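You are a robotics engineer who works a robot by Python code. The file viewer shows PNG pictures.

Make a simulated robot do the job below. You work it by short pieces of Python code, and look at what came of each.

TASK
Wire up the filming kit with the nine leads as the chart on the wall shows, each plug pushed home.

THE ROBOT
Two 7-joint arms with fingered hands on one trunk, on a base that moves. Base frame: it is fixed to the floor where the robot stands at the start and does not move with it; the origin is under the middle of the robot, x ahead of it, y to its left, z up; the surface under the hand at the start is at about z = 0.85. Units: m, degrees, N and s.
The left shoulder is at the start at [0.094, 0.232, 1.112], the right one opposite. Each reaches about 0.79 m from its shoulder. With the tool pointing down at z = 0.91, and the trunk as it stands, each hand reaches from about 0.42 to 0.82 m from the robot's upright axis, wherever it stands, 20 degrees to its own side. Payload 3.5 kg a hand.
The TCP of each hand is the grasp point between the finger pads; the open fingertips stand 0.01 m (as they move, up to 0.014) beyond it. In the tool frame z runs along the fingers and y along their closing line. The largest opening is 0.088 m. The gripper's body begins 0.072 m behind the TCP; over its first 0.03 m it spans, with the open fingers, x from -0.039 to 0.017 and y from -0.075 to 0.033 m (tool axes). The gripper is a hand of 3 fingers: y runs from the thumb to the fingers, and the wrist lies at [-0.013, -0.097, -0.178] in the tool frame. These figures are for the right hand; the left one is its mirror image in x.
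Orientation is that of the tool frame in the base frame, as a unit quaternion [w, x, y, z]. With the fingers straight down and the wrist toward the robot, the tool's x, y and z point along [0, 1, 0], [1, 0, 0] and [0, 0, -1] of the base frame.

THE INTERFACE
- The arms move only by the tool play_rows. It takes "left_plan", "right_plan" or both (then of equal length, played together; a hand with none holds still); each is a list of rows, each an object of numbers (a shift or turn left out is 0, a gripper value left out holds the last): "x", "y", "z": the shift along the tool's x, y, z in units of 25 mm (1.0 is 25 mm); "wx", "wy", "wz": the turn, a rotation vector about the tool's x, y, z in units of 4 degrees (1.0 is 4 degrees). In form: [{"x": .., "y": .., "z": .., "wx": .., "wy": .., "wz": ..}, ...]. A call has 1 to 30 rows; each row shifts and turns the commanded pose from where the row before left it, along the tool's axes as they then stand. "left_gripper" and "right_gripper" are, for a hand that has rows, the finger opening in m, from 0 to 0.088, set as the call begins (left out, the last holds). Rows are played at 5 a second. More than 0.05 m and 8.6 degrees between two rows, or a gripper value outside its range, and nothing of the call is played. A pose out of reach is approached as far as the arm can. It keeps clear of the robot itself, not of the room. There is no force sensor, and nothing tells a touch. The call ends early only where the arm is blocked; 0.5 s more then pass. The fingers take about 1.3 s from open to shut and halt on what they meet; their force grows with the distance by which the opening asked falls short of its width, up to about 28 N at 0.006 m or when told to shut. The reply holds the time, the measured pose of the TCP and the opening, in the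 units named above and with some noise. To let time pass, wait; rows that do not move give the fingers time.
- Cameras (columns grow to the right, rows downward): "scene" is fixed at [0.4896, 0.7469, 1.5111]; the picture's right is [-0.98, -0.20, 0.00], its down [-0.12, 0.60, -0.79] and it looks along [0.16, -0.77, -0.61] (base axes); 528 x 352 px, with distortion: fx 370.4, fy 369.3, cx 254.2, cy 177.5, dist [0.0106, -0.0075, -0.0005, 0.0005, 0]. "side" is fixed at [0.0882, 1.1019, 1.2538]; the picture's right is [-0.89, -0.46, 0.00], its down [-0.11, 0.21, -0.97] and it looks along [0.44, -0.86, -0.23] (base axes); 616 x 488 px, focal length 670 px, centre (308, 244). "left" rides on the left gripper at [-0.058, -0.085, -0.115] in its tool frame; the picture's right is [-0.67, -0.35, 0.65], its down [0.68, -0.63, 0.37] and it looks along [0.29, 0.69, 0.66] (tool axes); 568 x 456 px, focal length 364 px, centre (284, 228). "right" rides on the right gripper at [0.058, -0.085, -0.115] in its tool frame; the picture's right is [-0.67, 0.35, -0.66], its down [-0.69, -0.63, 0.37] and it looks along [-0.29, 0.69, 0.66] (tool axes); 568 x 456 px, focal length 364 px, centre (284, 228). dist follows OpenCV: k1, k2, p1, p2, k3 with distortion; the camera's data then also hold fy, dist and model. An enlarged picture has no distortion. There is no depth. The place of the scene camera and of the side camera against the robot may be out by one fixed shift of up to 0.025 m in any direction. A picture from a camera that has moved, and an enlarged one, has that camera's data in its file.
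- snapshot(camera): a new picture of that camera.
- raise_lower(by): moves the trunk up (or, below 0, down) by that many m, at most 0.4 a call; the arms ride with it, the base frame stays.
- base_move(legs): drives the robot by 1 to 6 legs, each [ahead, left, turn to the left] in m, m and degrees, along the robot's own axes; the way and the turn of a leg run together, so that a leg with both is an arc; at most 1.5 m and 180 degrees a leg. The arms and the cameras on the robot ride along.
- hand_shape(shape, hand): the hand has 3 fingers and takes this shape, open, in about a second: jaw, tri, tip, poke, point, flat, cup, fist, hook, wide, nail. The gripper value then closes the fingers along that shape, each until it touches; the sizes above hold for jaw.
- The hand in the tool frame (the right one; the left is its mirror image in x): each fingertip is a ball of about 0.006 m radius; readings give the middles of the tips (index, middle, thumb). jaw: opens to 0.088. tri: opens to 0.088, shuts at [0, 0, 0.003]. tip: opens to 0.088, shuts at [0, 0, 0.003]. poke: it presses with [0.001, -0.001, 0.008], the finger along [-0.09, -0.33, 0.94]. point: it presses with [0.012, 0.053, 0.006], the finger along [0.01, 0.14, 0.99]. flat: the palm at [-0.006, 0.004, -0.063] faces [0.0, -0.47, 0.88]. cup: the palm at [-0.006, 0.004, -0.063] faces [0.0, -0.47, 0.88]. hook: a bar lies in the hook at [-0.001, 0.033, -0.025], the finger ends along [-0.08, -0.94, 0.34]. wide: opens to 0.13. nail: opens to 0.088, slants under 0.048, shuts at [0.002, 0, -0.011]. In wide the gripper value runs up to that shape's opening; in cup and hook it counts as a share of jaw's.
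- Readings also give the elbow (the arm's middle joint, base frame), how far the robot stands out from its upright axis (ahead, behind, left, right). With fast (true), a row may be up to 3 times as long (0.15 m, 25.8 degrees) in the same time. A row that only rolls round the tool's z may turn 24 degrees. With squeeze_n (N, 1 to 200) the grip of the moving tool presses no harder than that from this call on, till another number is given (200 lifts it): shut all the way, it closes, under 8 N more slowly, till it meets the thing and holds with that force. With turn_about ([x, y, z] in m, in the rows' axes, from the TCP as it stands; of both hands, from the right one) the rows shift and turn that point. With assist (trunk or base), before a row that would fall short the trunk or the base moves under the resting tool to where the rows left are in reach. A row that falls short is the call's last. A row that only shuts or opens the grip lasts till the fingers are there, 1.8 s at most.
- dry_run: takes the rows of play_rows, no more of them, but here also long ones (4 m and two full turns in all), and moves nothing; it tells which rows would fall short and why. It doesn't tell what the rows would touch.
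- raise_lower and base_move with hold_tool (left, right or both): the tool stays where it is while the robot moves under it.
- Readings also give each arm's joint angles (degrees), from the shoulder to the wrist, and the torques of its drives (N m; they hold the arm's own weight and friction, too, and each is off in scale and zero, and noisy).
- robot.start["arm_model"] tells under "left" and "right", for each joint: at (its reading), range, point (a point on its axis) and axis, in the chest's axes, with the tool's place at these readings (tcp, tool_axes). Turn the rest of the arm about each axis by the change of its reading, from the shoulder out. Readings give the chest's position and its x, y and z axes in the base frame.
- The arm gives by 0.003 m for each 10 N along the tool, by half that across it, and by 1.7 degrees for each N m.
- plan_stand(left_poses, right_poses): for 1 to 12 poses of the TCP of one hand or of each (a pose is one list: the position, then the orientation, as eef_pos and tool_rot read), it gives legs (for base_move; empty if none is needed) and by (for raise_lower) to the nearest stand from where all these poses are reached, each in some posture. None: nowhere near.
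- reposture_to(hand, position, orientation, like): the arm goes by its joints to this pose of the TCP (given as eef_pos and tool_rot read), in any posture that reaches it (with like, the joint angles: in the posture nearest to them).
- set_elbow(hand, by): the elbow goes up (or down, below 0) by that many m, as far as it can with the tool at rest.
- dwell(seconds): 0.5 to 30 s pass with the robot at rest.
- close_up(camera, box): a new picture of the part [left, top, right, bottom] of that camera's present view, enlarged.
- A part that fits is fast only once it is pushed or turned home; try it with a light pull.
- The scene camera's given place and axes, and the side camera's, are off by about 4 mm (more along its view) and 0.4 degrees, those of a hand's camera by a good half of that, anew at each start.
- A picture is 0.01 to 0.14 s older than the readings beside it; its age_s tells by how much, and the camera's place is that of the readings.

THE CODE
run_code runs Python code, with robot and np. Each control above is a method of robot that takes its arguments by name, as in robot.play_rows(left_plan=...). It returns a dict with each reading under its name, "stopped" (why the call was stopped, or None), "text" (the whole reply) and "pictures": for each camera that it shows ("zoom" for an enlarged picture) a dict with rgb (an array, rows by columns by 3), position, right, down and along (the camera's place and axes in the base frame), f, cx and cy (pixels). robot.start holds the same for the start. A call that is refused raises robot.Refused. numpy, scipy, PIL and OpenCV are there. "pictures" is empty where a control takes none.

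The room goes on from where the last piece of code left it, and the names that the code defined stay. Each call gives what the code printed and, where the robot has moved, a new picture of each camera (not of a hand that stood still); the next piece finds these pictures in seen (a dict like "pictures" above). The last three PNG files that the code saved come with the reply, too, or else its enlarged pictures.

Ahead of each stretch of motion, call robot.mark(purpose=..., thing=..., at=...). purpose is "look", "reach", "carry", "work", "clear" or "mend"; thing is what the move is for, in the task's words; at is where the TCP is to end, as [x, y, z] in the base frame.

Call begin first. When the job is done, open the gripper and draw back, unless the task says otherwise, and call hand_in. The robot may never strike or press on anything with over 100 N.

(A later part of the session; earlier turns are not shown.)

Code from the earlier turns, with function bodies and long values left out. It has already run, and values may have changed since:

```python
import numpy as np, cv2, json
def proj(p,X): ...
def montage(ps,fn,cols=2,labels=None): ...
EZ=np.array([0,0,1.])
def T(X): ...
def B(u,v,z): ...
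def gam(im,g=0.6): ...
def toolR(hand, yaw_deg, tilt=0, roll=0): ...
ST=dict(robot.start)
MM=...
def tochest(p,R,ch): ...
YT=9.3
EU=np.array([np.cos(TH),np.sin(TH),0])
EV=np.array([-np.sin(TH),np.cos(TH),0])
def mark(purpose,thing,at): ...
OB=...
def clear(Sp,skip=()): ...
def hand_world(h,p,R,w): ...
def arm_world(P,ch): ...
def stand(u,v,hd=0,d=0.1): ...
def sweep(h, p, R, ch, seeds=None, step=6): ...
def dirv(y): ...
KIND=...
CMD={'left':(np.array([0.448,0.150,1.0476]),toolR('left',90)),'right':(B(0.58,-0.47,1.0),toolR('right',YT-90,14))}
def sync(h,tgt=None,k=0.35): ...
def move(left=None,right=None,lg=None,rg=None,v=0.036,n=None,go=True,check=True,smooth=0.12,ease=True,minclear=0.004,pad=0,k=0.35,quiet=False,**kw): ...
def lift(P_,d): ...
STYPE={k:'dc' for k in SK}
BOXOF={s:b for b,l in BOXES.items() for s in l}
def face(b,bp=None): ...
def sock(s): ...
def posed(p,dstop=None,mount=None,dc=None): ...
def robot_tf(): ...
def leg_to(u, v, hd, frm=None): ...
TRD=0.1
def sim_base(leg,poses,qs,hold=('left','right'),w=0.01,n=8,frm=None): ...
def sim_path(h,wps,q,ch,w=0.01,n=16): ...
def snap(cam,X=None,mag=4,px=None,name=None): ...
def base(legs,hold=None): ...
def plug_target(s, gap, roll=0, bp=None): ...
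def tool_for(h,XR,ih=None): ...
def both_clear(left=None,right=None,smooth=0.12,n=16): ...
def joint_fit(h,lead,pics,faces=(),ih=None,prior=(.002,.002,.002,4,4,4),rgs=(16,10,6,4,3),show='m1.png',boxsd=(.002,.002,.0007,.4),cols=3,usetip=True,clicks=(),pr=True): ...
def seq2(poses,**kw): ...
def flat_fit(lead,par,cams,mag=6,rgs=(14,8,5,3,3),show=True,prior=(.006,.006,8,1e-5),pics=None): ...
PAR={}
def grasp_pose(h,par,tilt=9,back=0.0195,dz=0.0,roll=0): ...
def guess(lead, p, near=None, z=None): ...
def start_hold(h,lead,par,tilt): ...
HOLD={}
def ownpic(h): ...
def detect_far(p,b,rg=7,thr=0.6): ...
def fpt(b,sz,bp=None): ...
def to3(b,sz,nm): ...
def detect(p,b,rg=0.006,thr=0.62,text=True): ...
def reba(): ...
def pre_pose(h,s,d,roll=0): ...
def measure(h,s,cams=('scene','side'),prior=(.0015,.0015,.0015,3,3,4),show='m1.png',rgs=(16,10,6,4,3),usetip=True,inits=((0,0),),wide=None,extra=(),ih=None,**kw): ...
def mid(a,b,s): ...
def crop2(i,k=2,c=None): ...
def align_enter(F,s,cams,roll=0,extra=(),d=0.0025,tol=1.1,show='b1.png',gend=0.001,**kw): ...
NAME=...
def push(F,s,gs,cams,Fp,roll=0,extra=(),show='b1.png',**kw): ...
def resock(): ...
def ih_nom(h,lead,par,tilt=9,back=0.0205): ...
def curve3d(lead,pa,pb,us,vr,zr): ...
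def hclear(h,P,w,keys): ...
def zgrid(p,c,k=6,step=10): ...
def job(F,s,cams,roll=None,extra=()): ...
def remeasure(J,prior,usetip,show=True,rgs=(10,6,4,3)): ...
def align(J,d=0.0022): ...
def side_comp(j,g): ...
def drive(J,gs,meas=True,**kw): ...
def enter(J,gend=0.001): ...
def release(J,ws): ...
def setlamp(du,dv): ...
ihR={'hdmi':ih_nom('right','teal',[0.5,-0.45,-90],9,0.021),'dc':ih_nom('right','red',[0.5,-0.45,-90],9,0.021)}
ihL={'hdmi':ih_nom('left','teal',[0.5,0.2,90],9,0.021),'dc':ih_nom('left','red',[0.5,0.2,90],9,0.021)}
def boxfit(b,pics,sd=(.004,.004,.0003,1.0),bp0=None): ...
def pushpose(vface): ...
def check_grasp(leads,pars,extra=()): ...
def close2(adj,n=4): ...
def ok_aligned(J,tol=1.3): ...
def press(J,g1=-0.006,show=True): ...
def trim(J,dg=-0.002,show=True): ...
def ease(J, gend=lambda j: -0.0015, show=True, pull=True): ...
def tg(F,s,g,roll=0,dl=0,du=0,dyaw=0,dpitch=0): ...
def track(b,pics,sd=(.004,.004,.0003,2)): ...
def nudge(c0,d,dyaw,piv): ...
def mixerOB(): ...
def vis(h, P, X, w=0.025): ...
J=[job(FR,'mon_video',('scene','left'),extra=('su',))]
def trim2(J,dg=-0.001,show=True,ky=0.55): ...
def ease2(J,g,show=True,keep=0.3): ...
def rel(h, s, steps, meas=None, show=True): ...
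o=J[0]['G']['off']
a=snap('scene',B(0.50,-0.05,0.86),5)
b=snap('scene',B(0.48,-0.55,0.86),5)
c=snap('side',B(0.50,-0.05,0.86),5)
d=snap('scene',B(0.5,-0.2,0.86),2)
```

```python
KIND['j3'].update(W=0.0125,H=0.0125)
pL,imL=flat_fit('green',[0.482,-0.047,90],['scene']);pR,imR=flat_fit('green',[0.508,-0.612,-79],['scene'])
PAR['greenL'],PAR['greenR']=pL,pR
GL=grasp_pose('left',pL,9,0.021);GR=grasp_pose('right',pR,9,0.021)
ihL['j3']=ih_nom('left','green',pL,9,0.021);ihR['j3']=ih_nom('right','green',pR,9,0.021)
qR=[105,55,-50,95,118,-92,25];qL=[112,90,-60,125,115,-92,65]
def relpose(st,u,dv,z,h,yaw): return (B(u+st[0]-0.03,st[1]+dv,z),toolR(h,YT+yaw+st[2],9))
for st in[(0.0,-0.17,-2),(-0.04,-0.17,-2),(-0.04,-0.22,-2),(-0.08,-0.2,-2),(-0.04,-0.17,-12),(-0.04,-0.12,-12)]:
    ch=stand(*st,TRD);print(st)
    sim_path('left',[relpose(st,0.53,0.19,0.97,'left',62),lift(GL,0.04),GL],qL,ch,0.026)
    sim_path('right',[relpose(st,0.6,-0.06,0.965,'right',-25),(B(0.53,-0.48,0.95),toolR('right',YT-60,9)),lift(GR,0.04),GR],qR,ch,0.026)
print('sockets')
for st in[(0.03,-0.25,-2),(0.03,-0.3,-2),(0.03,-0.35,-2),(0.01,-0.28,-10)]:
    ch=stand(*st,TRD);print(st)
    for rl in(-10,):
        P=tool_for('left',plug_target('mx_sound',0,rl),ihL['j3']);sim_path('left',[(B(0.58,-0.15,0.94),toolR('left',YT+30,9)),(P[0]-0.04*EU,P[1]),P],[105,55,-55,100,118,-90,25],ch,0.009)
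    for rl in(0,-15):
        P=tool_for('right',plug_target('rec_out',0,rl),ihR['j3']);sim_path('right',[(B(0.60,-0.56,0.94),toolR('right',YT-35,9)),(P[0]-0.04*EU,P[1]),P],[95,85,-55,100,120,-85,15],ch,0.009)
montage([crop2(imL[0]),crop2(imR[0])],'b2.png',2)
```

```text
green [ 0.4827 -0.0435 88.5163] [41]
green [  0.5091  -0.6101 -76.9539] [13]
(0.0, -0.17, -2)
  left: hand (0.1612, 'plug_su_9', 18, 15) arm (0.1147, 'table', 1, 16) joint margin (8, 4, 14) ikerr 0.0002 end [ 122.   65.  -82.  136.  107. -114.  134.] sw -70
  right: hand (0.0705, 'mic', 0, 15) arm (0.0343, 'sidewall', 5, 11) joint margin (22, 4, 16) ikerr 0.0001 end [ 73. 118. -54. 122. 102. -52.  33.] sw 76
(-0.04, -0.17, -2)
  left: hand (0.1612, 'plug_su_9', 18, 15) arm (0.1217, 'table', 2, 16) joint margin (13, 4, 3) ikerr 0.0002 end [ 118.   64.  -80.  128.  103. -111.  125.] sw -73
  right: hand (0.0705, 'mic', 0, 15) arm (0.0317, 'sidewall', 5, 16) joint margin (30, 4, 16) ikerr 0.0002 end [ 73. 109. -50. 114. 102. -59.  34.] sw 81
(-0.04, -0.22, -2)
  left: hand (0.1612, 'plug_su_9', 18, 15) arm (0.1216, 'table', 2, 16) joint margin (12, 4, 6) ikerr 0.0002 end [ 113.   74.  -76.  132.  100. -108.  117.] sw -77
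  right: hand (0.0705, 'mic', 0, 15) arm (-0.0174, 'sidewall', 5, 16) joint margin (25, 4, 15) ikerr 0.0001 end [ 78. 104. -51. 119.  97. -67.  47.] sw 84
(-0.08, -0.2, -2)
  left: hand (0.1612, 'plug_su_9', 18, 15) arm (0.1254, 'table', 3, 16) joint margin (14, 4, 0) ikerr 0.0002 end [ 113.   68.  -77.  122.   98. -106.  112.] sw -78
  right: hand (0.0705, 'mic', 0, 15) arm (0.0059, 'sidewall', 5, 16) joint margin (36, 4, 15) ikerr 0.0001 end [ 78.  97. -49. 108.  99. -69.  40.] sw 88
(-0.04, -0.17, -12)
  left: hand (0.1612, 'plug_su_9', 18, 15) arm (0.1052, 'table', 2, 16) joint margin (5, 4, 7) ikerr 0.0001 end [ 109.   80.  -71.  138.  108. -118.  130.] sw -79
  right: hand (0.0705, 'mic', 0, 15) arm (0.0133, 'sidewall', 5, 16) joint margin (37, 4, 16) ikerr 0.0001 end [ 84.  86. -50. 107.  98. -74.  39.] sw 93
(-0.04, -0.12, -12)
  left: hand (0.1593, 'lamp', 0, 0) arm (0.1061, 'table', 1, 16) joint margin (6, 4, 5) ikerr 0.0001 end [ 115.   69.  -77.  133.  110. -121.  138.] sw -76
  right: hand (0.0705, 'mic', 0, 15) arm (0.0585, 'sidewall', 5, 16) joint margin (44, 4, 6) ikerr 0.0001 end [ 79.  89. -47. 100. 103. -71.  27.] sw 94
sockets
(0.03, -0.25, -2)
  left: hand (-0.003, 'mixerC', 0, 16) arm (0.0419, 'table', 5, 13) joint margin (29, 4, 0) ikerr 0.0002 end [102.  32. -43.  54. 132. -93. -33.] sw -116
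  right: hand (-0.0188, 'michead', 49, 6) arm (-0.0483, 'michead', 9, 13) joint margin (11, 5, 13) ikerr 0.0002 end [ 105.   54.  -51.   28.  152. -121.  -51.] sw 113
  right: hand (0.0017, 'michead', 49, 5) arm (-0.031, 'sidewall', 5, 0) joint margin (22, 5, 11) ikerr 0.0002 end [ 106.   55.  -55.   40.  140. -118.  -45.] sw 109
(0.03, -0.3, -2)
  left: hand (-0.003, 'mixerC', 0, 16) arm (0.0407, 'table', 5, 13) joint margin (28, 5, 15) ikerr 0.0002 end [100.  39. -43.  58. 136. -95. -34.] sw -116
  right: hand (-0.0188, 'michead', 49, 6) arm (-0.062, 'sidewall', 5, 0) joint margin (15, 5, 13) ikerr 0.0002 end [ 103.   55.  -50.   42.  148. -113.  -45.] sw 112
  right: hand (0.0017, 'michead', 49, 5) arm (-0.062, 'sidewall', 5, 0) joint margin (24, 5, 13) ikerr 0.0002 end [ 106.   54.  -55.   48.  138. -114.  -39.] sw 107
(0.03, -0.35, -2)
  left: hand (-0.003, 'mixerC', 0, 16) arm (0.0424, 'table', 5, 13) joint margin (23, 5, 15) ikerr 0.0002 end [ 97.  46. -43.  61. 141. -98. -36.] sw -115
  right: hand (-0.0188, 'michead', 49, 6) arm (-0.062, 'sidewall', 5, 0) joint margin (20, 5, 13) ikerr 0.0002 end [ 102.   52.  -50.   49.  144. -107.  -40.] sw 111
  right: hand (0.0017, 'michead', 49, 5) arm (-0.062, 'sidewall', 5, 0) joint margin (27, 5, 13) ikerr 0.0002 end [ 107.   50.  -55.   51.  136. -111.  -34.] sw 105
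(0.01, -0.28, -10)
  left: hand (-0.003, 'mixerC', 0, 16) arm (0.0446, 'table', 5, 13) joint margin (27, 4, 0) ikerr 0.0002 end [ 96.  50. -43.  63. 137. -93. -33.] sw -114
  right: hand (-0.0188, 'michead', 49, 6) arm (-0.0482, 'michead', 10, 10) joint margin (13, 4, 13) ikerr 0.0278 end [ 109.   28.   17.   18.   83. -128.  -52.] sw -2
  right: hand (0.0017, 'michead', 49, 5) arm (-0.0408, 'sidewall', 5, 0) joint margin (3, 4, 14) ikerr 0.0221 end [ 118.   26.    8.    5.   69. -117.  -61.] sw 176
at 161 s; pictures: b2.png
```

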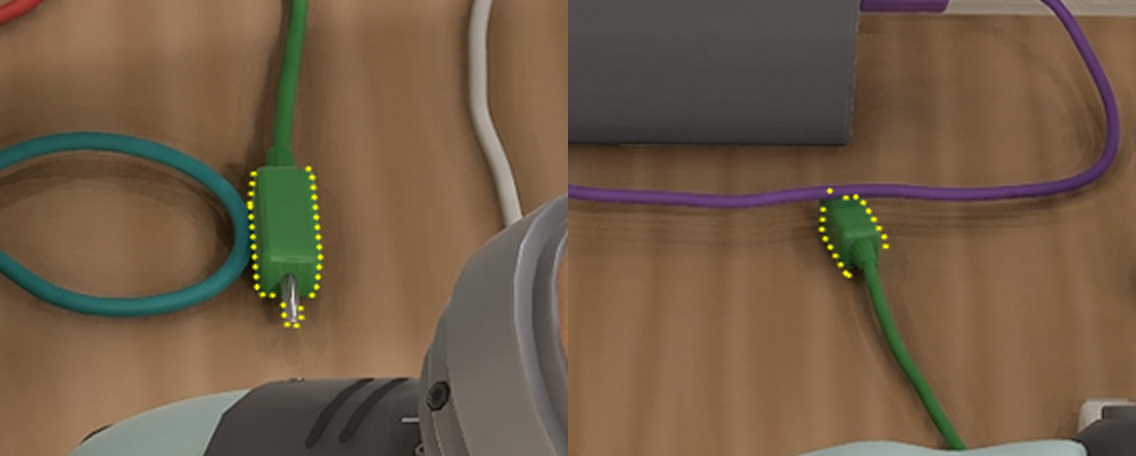

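```python
print(OB['mic'],OB['michead'],OB['sidewall'],OB['rec'],OB['knobs'])
ihR['usb']=ih_nom('right','white',[0.44,-0.48,-90],9,0.021);ihL['usb']=ih_nom('left','white',[0.44,0.2,90],9,0.021)
def best_posture(h,P,ch):
    o=sweep(h,*P,ch);res=[]
    for s,q,Pp in o:
        m=np.minimum(q-MM[h]['lo'],MM[h]['hi']-q).min();c=clear(arm_world(Pp,ch))
        if m>6: res.append((c[0],round(s),c[1],round(m),q.round(0)))
    good=[r for r in res if r[0]>0.012]
    return (max(res,key=lambda r:r[0]) if res else None),((min(r[1] for r in good),max(r[1] for r in good)) if good else None)
for s,rolls in(('rec_power',(0,)),('rec_out',(-20,-35,-50))):
    for rl in rolls:
        P=tool_for('right',plug_target(s,0,rl),ihR[STYPE[s]]);P2=tool_for('right',plug_target(s,0.03,rl),ihR[STYPE[s]])
        print(s,rl,'hand',clear(hand_world('right',*P2,0.01),('table',)),hclear('right',P,0.01,['michead','plug_rec_mic','lens2','cambase','plug_cam_power']))
        for st in[(0.03,-0.18,0),(0.03,-0.25,0),(0.03,-0.32,0),(0.0,-0.3,12),(-0.012,-0.38,25)]:
            print('   ',st,best_posture('right',P,stand(*st,TRD)))
```

```text
(0.501, 0.621, -0.741, -0.67, 0.85, 0.924) (0.541, 0.583, -0.724, -0.682, 0.92, 1.122) (-2, 2, -2, -0.79, 0, 3) (0.7455, 0.866, -0.647, -0.52, 0.85, 0.922) (0.77, 0.8, -0.64, -0.53, 0.92, 0.938)
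rec_power 0 hand (0.0374, 'michead', 50) {'michead': 0.0596, 'plug_rec_mic': 0.0414, 'lens2': 0.0523, 'cambase': 0.0184, 'plug_cam_power': 0.0508}
    (0.03, -0.18, 0) ((0.0447, -90, 'michead', 17, array([ 114.,   39.,   98.,   19.,    8., -144.,  -60.])), (-176, 177))
    (0.03, -0.25, 0) ((0.0184, 174, 'michead', 9, array([  93.,   39.,   13.,   44.,  120., -155.,  -19.])), (167, 174))
    (0.03, -0.32, 0) ((0.0021, 176, 'mic', 8, array([  92.,   30.,   15.,   53.,  117., -156.,  -10.])), None)
    (0.0, -0.3, 12) ((0.0077, 170, 'table', 6, array([  82.,   49.,   16.,   54.,  130., -158.,   -9.])), None)
    (-0.012, -0.38, 25) ((-0.0353, 164, 'mic', 11, array([  66.,   59.,   22.,   69.,  136., -153.,   -1.])), None)
rec_out -20 hand (0.0163, 'plug_rec_mic', 24) {'michead': 0.063, 'plug_rec_mic': 0.0129, 'lens2': 0.0671, 'cambase': 0.0404, 'plug_cam_power': 0.0726}
    (0.03, -0.18, 0) ((0.0775, -96, 'michead', 28, array([ 117.,   31.,   93.,   31.,  -14., -136.,  -76.])), (-177, 176))
    (0.03, -0.25, 0) ((0.0317, 160, 'michead', 7, array([  94.,   41.,    0.,   47.,  114., -157.,  -20.])), (135, 160))
    (0.03, -0.32, 0) ((-0.0056, 156, 'mic', 8, array([  94.,   36.,   -3.,   54.,  117., -156.,  -11.])), None)
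    (0.0, -0.3, 12) ((0.0024, 152, 'mic', 8, array([  84.,   55.,   -1.,   56.,  126., -156.,  -12.])), None)
    (-0.012, -0.38, 25) ((-0.0341, 70, 'michead', 8, array([ 144.,   91., -132.,   71.,  156.,  -85.,  -51.])), None)
rec_out -35 hand (0.0175, 'plug_rec_mic', 24) {'michead': 0.0896, 'plug_rec_mic': 0.0149, 'lens2': 0.0532, 'cambase': 0.028, 'plug_cam_power': 0.0596}
    (0.03, -0.18, 0) ((0.0741, 60, 'michead', 8, array([ 128.,   62., -116.,   45.,  156.,  -96.,  -64.])), (60, 160))
    (0.03, -0.25, 0) ((0.0466, 52, 'michead', 6, array([ 134.,   57., -123.,   54.,  158.,  -90.,  -57.])), (52, 146))
    (0.03, -0.32, 0) ((0.0198, 48, 'michead', 6, array([ 136.,   51., -123.,   57.,  158.,  -87.,  -50.])), (48, 54))
    (0.0, -0.3, 12) ((0.0313, 55, 'michead', 9, array([ 138.,   70., -131.,   62.,  155.,  -87.,  -54.])), (55, 124))
    (-0.012, -0.38, 25) ((-0.0047, 62, 'michead', 9, array([ 147.,   84., -138.,   73.,  147.,  -87.,  -43.])), None)
rec_out -50 hand (0.0195, 'plug_rec_mic', 24) {'michead': 0.1215, 'plug_rec_mic': 0.0171, 'lens2': 0.0305, 'cambase': 0.0177, 'plug_cam_power': 0.0421}
    (0.03, -0.18, 0) ((0.0669, 43, 'lens3', 13, array([ 136.,   56., -134.,   54.,  150.,  -87.,  -61.])), (38, 145))
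    (0.03, -0.25, 0) ((0.0692, 34, 'lens3', 6, array([ 141.,   48., -141.,   58.,  155.,  -84.,  -55.])), (34, 133))
    (0.03, -0.32, 0) ((0.0622, 34, 'michead', 9, array([ 140.,   42., -135.,   57.,  155.,  -87.,  -46.])), (34, 119))
    (0.0, -0.3, 12) ((0.063, 47, 'michead', 11, array([ 140.,   64., -136.,   65.,  145.,  -88.,  -46.])), (47, 123))
    (-0.012, -0.38, 25) ((0.0214, 57, 'michead', 10, array([ 145.,   78., -137.,   75.,  139.,  -93.,  -33.])), (57, 61))
at 161 s; pictures: none, as the robot has not moved
```

```python
for st in[(0.03,-0.16,0),(0.03,-0.19,0),(0.03,-0.22,0),(0.02,-0.2,5)]:
    ch=stand(*st,TRD);print(st)
    qa=sim_path('right',[relpose(st,0.6,-0.06,0.965,'right',-25),(B(0.53,-0.48,0.95),toolR('right',YT-60,9)),lift(GR,0.04),GR],qR,ch,0.026)
    for rl in(-35,-45):
        P=tool_for('right',plug_target('rec_out',-0.008,rl),ihR['j3']);sim_path('right',[GR,(GR[0]+0.04*EV+0.03*EZ,GR[1]),(B(0.60,-0.55,0.93),toolR('right',YT-35,9,rl*.7)),(P[0]-0.05*EU,P[1]),P],qa,ch,0.009)
    P=tool_for('right',plug_target('rec_power',-0.008,0),ihR['usb']);sim_path('right',[(B(0.54,-0.45,0.94),toolR('right',YT-60,9)),(B(0.64,-0.47,0.94),toolR('right',YT-25,9)),(P[0]-0.05*EU+0.01*EV,P[1]),P],[90,88,-48,125,105,-98,75],ch,0.012)
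    qa=sim_path('left',[relpose(st,0.53,0.19,0.97,'left',62),lift(GL,0.04),GL],qL,ch,0.026)
    P=tool_for('left',plug_target('mx_sound',-0.008,-10),ihL['j3']);sim_path('left',[GL,lift(GL,0.05),(B(0.58,-0.17,0.94),toolR('left',YT+30,9)),(P[0]-0.04*EU,P[1]),P],qa,ch,0.009)
```

```text
(0.03, -0.16, 0)
  right: hand (0.0705, 'mic', 0, 15) arm (0.0518, 'sidewall', 5, 9) joint margin (16, 2, 14) ikerr 0.0001 end [ 75. 130. -62. 127. 106. -43.  25.] sw 71
  right: hand (-0.0007, 'rec', 0, 16) arm (0.05, 'michead', 9, 12) joint margin (15, 4, 2) ikerr 0.0001 end [ 104.   55.  -43.   35.  115. -128.  -50.] sw 121
  right: hand (-0.0007, 'rec', 0, 16) arm (0.0501, 'sidewall', 5, 5) joint margin (15, 4, 2) ikerr 0.0001 end [ 100.   54.  -39.   44.  106. -132.  -44.] sw 122
  right: hand (-0.0, 'rec', 0, 16) arm (0.0133, 'michead', 10, 13) joint margin (3, 4, 16) ikerr 0.0156 end [ 110.   49.   28.    5.   74. -133.  -61.] sw -159
  left: hand (0.155, 'lamp', 0, 0) arm (0.1117, 'table', 0, 16) joint margin (6, 4, 14) ikerr 0.0002 end [ 127.   59.  -85.  138.  110. -114.  140.] sw -65
  left: hand (-0.0073, 'mixerC', 5, 16) arm (0.0454, 'table', 5, 13) joint margin (6, 4, 0) ikerr 0.0029 end [119.   7. -40.  10. 128. -92. -50.] sw -120
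(0.03, -0.19, 0)
  right: hand (0.0705, 'mic', 0, 15) arm (0.0218, 'sidewall', 5, 10) joint margin (13, 4, 16) ikerr 0.0001 end [ 77. 127. -61. 131. 100. -47.  36.] sw 72
  right: hand (-0.0007, 'rec', 0, 16) arm (0.0206, 'sidewall', 5, 5) joint margin (11, 4, 2) ikerr 0.0002 end [ 103.   55.  -44.   42.  118. -128.  -44.] sw 117
  right: hand (-0.0007, 'rec', 0, 16) arm (0.0209, 'sidewall', 5, 4) joint margin (11, 4, 2) ikerr 0.0001 end [ 101.   53.  -42.   48.  110. -133.  -38.] sw 118
  right: hand (-0.0, 'rec', 0, 16) arm (0.0016, 'michead', 9, 13) joint margin (9, 4, 16) ikerr 0.0015 end [ 109.   51.  -45.   11.  146. -129.  -57.] sw -67
  left: hand (0.1598, 'plug_su_9', 14, 6) arm (0.1105, 'table', 0, 16) joint margin (2, 4, 15) ikerr 0.0002 end [ 124.   66.  -82.  142.  108. -114.  136.] sw -69
  left: hand (-0.0073, 'mixerC', 5, 16) arm (0.0455, 'table', 5, 13) joint margin (2, 4, 0) ikerr 0.0002 end [112.  15. -39.  28. 126. -94. -41.] sw -121
(0.03, -0.22, 0)
  right: hand (0.0705, 'mic', 0, 15) arm (-0.0082, 'sidewall', 5, 11) joint margin (9, 4, 16) ikerr 0.0001 end [ 79. 124. -59. 135.  97. -53.  46.] sw 74
  right: hand (-0.0007, 'rec', 0, 16) arm (-0.0093, 'sidewall', 5, 4) joint margin (8, 4, 2) ikerr 0.0001 end [ 103.   55.  -47.   46.  120. -128.  -38.] sw 114
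  right: hand (-0.0007, 'rec', 0, 16) arm (-0.009, 'sidewall', 5, 4) joint margin (8, 4, 2) ikerr 0.0001 end [ 102.   52.  -45.   51.  113. -133.  -33.] sw 115
  right: hand (-0.0, 'rec', 0, 16) arm (-0.0109, 'michead', 9, 13) joint margin (16, 4, 0) ikerr 0.0002 end [ 102.   54.  -39.   30.  144. -124.  -47.] sw 124
  left: hand (0.1537, 'plug_su_9', 14, 4) arm (0.0327, 'table', 5, 16) joint margin (1, 4, 13) ikerr 0.0016 end [  87.   59.  -41.  143.  135. -163.  155.] sw -100
  left: hand (-0.0073, 'mixerC', 5, 16) arm (-0.062, 'table', 5, 10) joint margin (1, 4, 0) ikerr 0.0016 end [ 107.   -1.   32.   38.   71. -124.  -33.] sw 164
(0.02, -0.2, 5)
  right: hand (0.0705, 'mic', 0, 15) arm (0.0297, 'sidewall', 5, 9) joint margin (11, 2, 14) ikerr 0.0001 end [ 78. 134. -66. 132. 101. -43.  33.] sw 70
  right: hand (-0.0007, 'rec', 0, 16) arm (0.0291, 'sidewall', 5, 6) joint margin (10, 4, 2) ikerr 0.0001 end [  98.   63.  -43.   47.  121. -129.  -41.] sw 117
  right: hand (-0.0007, 'rec', 0, 16) arm (0.0289, 'sidewall', 5, 5) joint margin (10, 4, 2) ikerr 0.0001 end [  96.   60.  -38.   53.  112. -136.  -34.] sw 120
  right: hand (-0.0, 'rec', 0, 16) arm (-0.0023, 'michead', 9, 13) joint margin (11, 5, 13) ikerr 0.0001 end [ 101.   62.  -43.   26.  150. -126.  -51.] sw 121
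  left: hand (0.1612, 'plug_su_9', 18, 14) arm (0.1199, 'table', 1, 16) joint margin (8, 4, 15) ikerr 0.0002 end [ 123.   61.  -82.  136.  105. -110.  129.] sw -69
  left: hand (-0.0073, 'mixerC', 5, 16) arm (0.0553, 'table', 5, 13) joint margin (2, 4, 15) ikerr 0.0215 end [122.   3. -37.   4. 128. -94. -55.] sw -120
at 161 s; pictures: none, as the robot has not moved
```

```python
def pre_ride(P,st):
    # the pose now that rides to P when the base goes to stand st
    c1=stand(*st,TRD);c0=stand(*robot_tf(),TRD);l=tochest(*P,c1);return c0[1]@l[0]+c0[0],c0[1]@l[1]
PAR['greenL']=np.array([0.4825,-0.0445,88.5]);PAR['greenR']=np.array([0.509,-0.612,-78.])
GL=grasp_pose('left',PAR['greenL'],9,0.0212);GR=grasp_pose('right',PAR['greenR'],9,0.0212)
dL=dirv(PAR['greenL'][2]+YT);dR=dirv(PAR['greenR'][2]+YT)
HL=(GL[0]-0.03*dL+0.042*EZ,GL[1]);HR=(GR[0]-0.028*dR+0.045*EZ,GR[1])
st=(-0.04,-0.165,-2.4);leg=leg_to(*st);aL,aR=pre_ride(HL,st),pre_ride(HR,st);print(T(aL[0]),T(aR[0]),leg)
cl,cr=CMD['left'],CMD['right']
wR=[(cr[0]-0.016*EU+0.022*EZ,cr[1]),(B(0.665,0.07,0.95),toolR('right',YT-6,9)),(B(0.61,-0.12,0.955),toolR('right',YT-35,9)),aR]
wL=[aL];print(both_clear(wL,wR))
mark('reach','green lead plugs',GR[0])
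r=move(left=wL,right=wR,lg=0.022,minclear=0.0,smooth=0.08)
if r:
    o=sim_base(leg,{h:CMD[h] for h in CMD},{h:ST[h+'_joint angles'] for h in CMD},hold=(),w=0.03)
```

```text
[0.5517 0.1006 0.9026] [ 0.5692 -0.3666  0.9056] [-0.06223533113657022, -0.19956396365665233, 4.440892098500626e-16]
(0.106, 3)
left: hand (0.0296, 'lamp', 1, 9) arm (0.1054, 'table', 0, 10) joint margin (13, 4, 5) ikerr 0.0001 end [ 128.   59.  -81.  123.  112. -114.  127.] sw -69
right: hand (0.0025, 'plug_mon_video', 24, 0) arm (0.0785, 'screen', 12, 0) joint margin (25, 4, 0) ikerr 0.0001 end [ 77. 107. -44. 114. 108. -71.  40.] sw 87
18 rows; ['every row is in reach']
left at [0.5527 0.1022 0.902 ] err mm [ 1.   1.6 -0.6] deg 0.26 w 0.0198 q [127.7, 59.7, -81.1, 123.8, 112.1, -113.4, 126.7] elbow [0.4341 0.3753 1.1037]
right at [ 0.5676 -0.3666  0.9035] err mm [-1.6 -0.  -2.1] deg 0.5 w 0.0303 q [75.5, 108.5, -42.7, 115.6, 107.8, -69.4, 40.0] elbow [ 0.2006 -0.4919  1.0623]
 base: left hand (0.0639, 'lamp', 2) arm (0.1072, 'table', 0) margin (21, 4) ikerr 0.0001 [ 127.   59.  -81.  123.  112. -113.  126.] sw -69 end [ 0.4815 -0.0956  0.9024]
 base: right hand (0.0797, 'plug_mx_cam', 16) arm (0.0365, 'sidewall', 5) margin (29, 4) ikerr 0.0001 [ 76. 107. -43. 115. 107. -71.  41.] sw 87 end [ 0.4981 -0.5634  0.9049]
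at 166 s; pictures: scene, right, left, side
```

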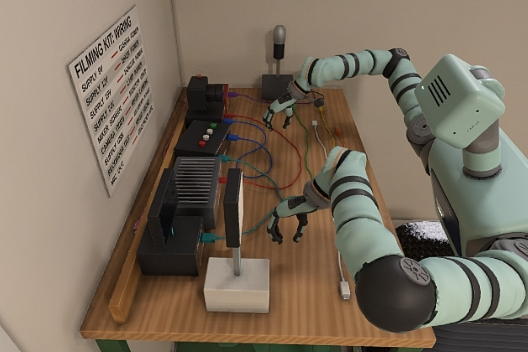

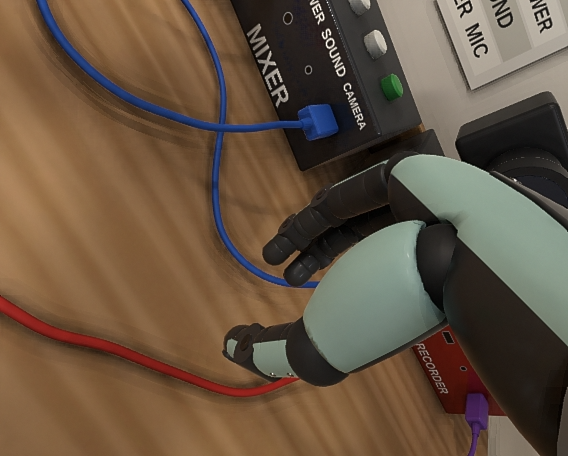

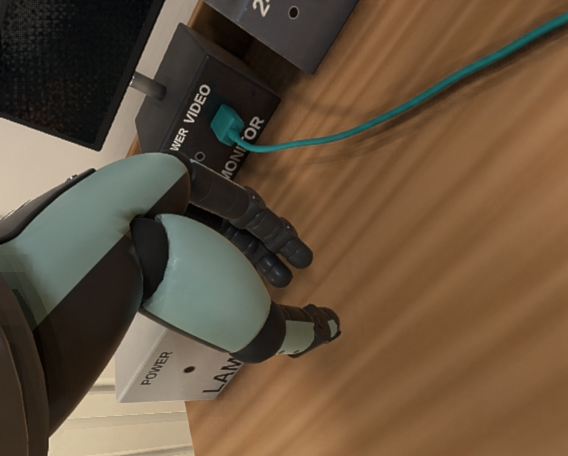

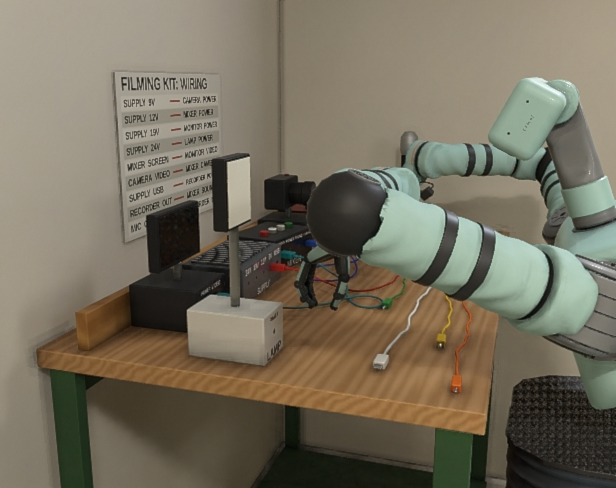

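```python
def gapview(ss,cam='scene',k=4,fn='b1.png',cols=3):
    ims=[]
    for s in ss:
        p=snap(cam,sock(s)-0.008*face(BOXOF[s])[1],6);u=proj(posed(p),sock(s)-0.008*face(BOXOF[s])[1]);im=cv2.resize(crop2(gam(p['rgb']),k,(int(u[0]),int(u[1]))),(378,304),interpolation=cv2.INTER_AREA)
        cv2.putText(im,s,(5,15),0,0.5,(255,255,0),1);ims.append(im)
    if fn: montage(ims,fn,cols)
    return ims
gapview(['mon_video','mx_screen','mx_cam','cam_video','cam_power','su_9'])
base([leg_to(*st)])
pL,imL=flat_fit('green',PAR['greenL'],['left','scene']);pR,imR=flat_fit('green',PAR['greenR'],['right','scene'])
pr=posed(snap('right',GR[0],2));ps=posed(snap('scene',GR[0],6))
print(curve3d('purple',pr,ps,(0.485,0.50,0.51,0.525),(-0.65,-0.56),(0.852,0.90)))
montage([imL[0],imR[0],snap('left',GL[0],2),pr],'b2.png',2)
```

```text
stand [-0.0439 -0.1634 -2.5   ] stands out [0.609, 0.244, 0.423, 0.591]
green [ 0.4827 -0.0439 87.8431] [60, 39]
green [  0.5099  -0.6138 -77.4635] [6, 14]
[(0.485, -0.6126, 0.8637, 0.8), (0.5, -0.6133, 0.8629, 0.69), (0.51, -0.6229, 0.8526, 0.0), (0.525, -0.5961, 0.8725, 0.2)]
at 168 s; pictures: scene, right, left, side, b1.png, b2.png
```

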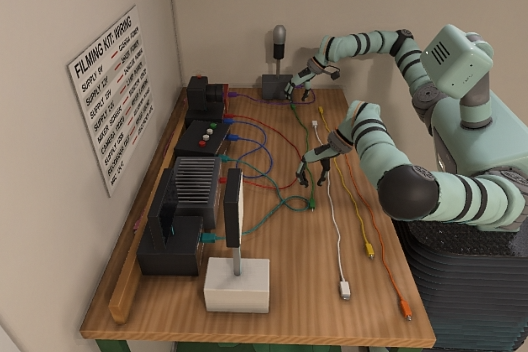

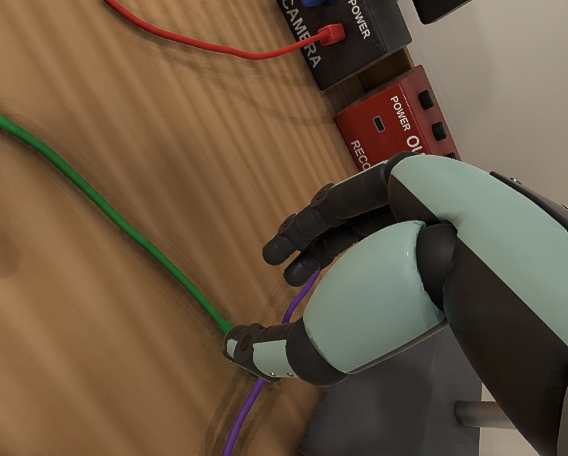

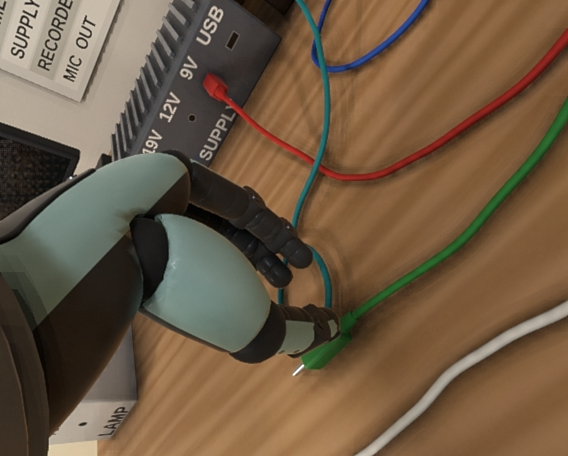

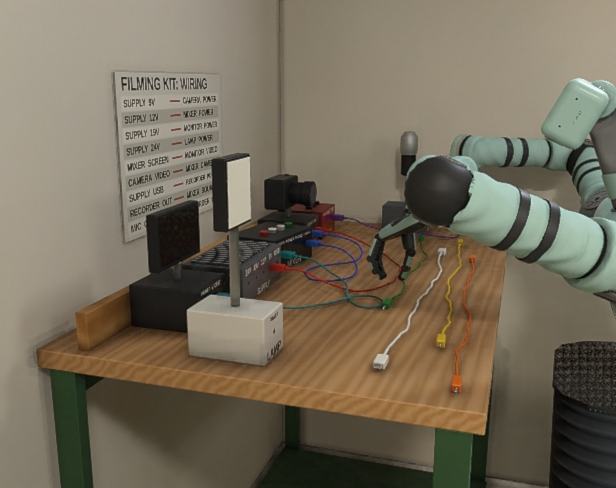

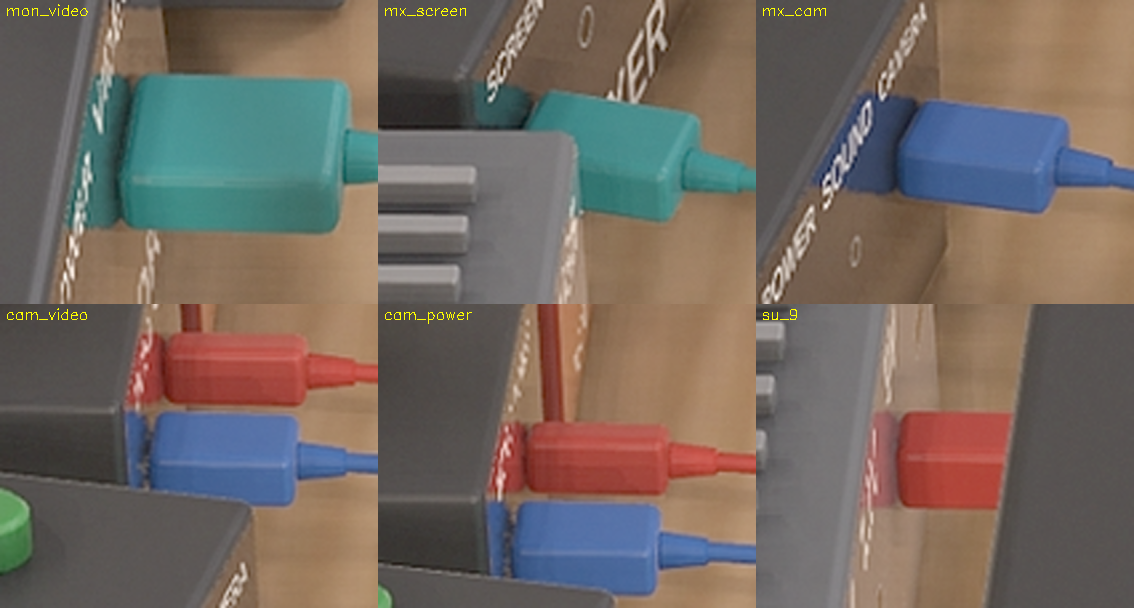

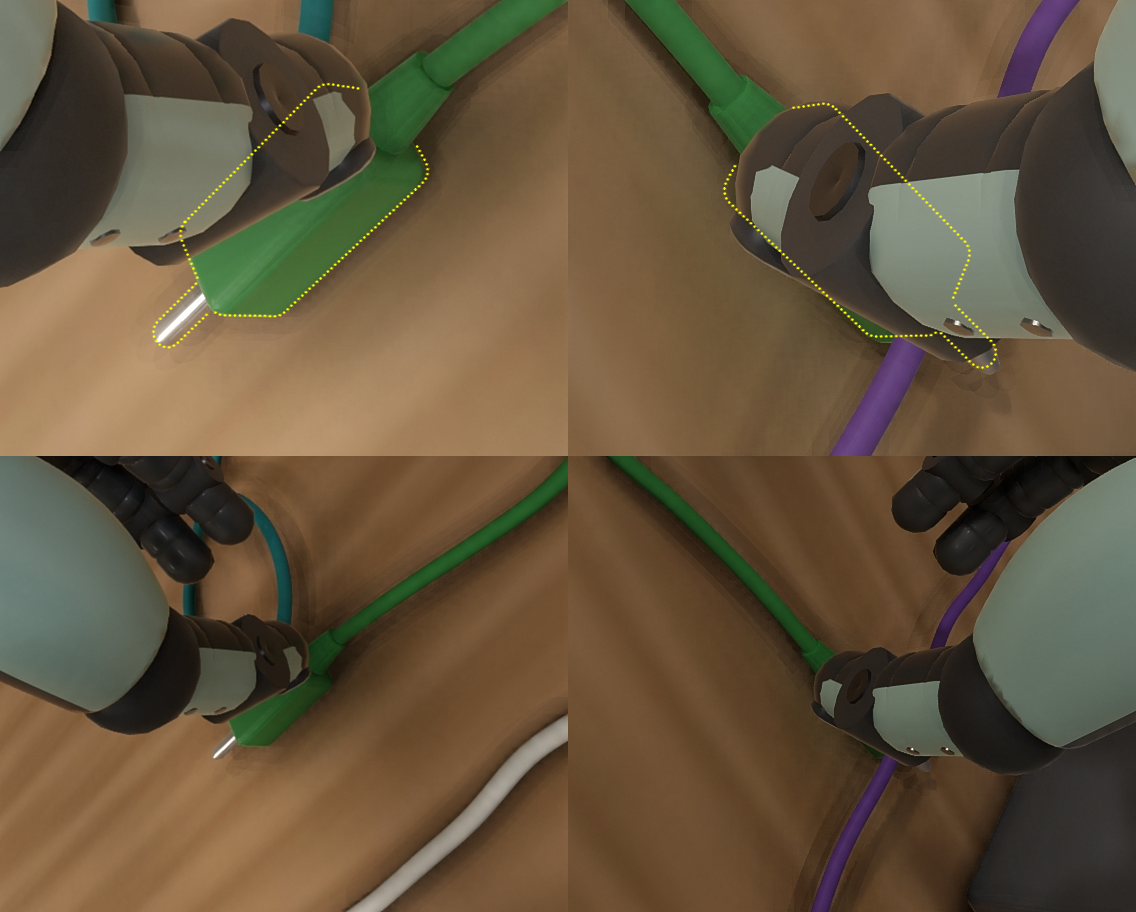

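```python
PAR['greenL']=np.array([0.4827,-0.0439,87.8]);PAR['greenR']=np.array([0.5097,-0.6147,-78.])
GL=grasp_pose('left',PAR['greenL'],9,0.0212);GR=grasp_pose('right',PAR['greenR'],9,0.0212)
dL=dirv(PAR['greenL'][2]+YT);dR=dirv(PAR['greenR'][2]+YT);oL=-0.0012*EU
wL=[(GL[0]-0.036*dL+oL+0.015*EZ,GL[1]),(GL[0]-0.034*dL+oL+0.001*EZ,GL[1]),(GL[0]-0.018*dL+oL,GL[1]),(GL[0]+oL*0.5,GL[1])]
wR=[(GR[0]-0.02*dR+0.018*EZ,GR[1]),(GR[0]-0.014*dR+0.002*EZ,GR[1]),GR]
r=move(left=wL,right=wR,rg=0.025,n=10,smooth=0.05,pad=1)
if r: pp=check_grasp({'left':'green','right':'green'},{'left':PAR['greenL'],'right':PAR['greenR']},[crop2(snap('scene',GL[0],6)['rgb'],1.6),crop2(snap('scene',GR[0],6)['rgb'])])
```

```text
left: hand (0.1611, 'plug_su_9', 6, 5) arm (0.1219, 'table', 2, 10) joint margin (16, 4, 8) ikerr 0.0002 end [ 120.   64.  -82.  128.  103. -110.  125.] sw -72
right: hand (0.0657, 'mic', 0, 10) arm (0.0379, 'sidewall', 5, 9) joint margin (29, 4, 0) ikerr 0.0001 end [ 70. 108. -47. 112. 103. -59.  33.] sw 82
10 rows; ['every row is in reach']
left at [ 0.4786 -0.0678  0.8601] err mm [-2.6 -2.3 -0.5] deg 0.27 w 0.0206 q [121.2, 63.8, -82.4, 128.9, 103.9, -110.0, 125.6] elbow [0.3657 0.2072 1.0785]
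right at [ 0.5043 -0.5935  0.8617] err mm [-0.9  0.   1.1] deg 0.37 w 0.0251 q [69.4, 109.0, -46.3, 112.3, 102.9, -58.5, 32.5] elbow [ 0.1291 -0.6911  1.0615]
green [ 0.4819 -0.0433 87.751 ] [48]
left front vs TCP (ahead,left,up) mm [23.9 -1.5 -2.9]
green [  0.5117  -0.6152 -78.0306] [72]
right front vs TCP (ahead,left,up) mm [22.7  2.4 -4. ]
at 171 s; pictures: scene, right, left, side, b2.png
```

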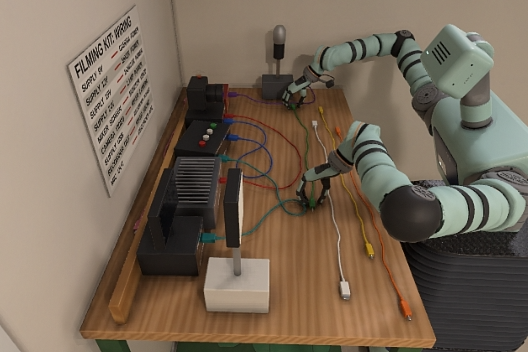

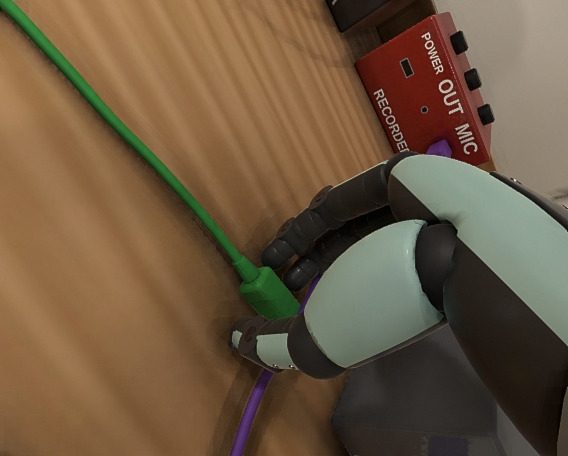

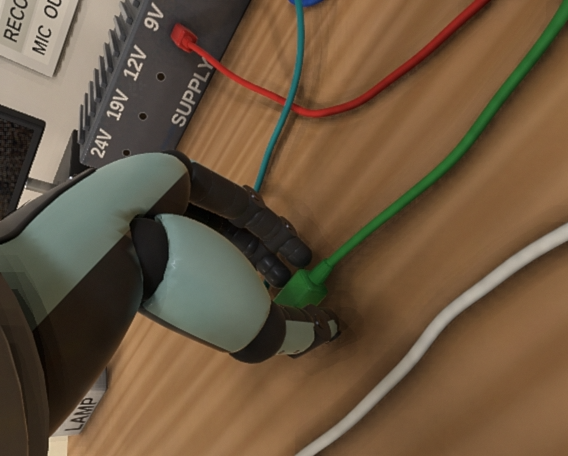

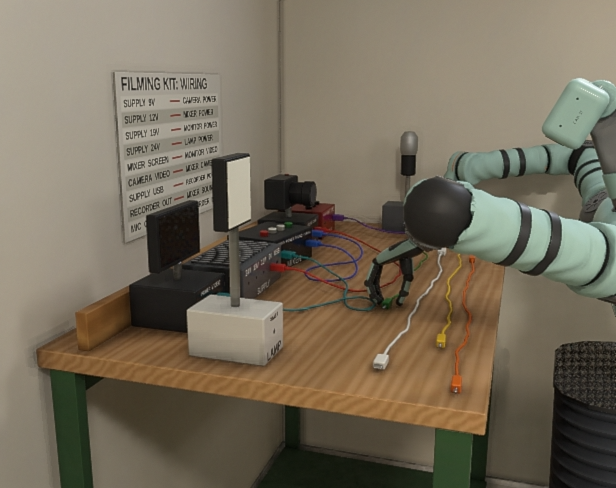

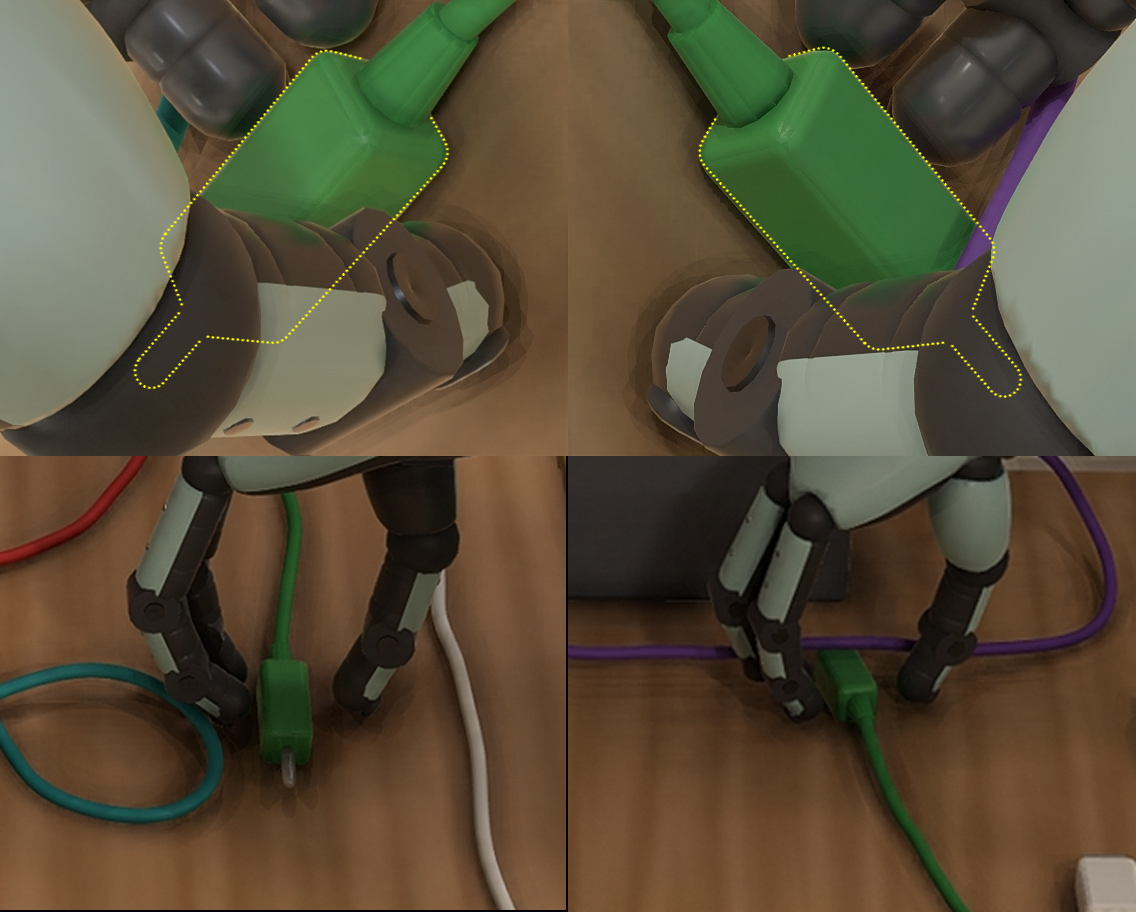

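```python
lL=np.cross(EZ,dL);lR=np.cross(EZ,dR)
close2({'left':(0.0019*dL-0.0012*lL+0.0006*EZ,0),'right':(0.001*dR+0.0022*lR-0.0005*EZ,0)})
start_hold('left','green',pp['left'],9);start_hold('right','green',pp['right'],9)
FL=joint_fit('left','green',[ownpic('left'),snap('side',GL[0],6),snap('scene',GL[0],6)],prior=(.002,.002,.001,4,3,5),show=None)
FR=joint_fit('right','green',[ownpic('right'),snap('scene',GR[0],6)],prior=(.002,.002,.001,4,3,5),show=None)
montage([FL['ims'][0],FR['ims'][0],crop2(FL['ims'][2],1.6),crop2(FR['ims'][1])],'b2.png',2)
```

```text
left 0.0041 [[-0.0061, 0.0094, 0.0024], [0.0103, 0.0095, 0.0036], [-0.0002, -0.0106, 0.0033]] [ 0.4802 -0.0655  0.863 ]
right 0.0063 [[0.0052, 0.0099, 0.0036], [-0.0094, 0.0094, 0.0038], [0.0001, -0.0115, 0.0034]] [ 0.5077 -0.5961  0.8618]
left left:35pts med0.39; side:33pts med0.40; scene:42pts med0.63
  in hand: front mm [23.1 -0.1 -4.4] roll/pitch-down/yaw [-1.3 -1.4  2.5] maxprior 0.2 los -0.4 score 92
right right:48pts med0.37; scene:13pts med0.22
  in hand: front mm [19.7 -1.2 -3.8] roll/pitch-down/yaw [-3.9  2.8  0.5] maxprior 0.4 los -1.2 score 53
at 172 s; pictures: scene, right, left, side, b2.png
```

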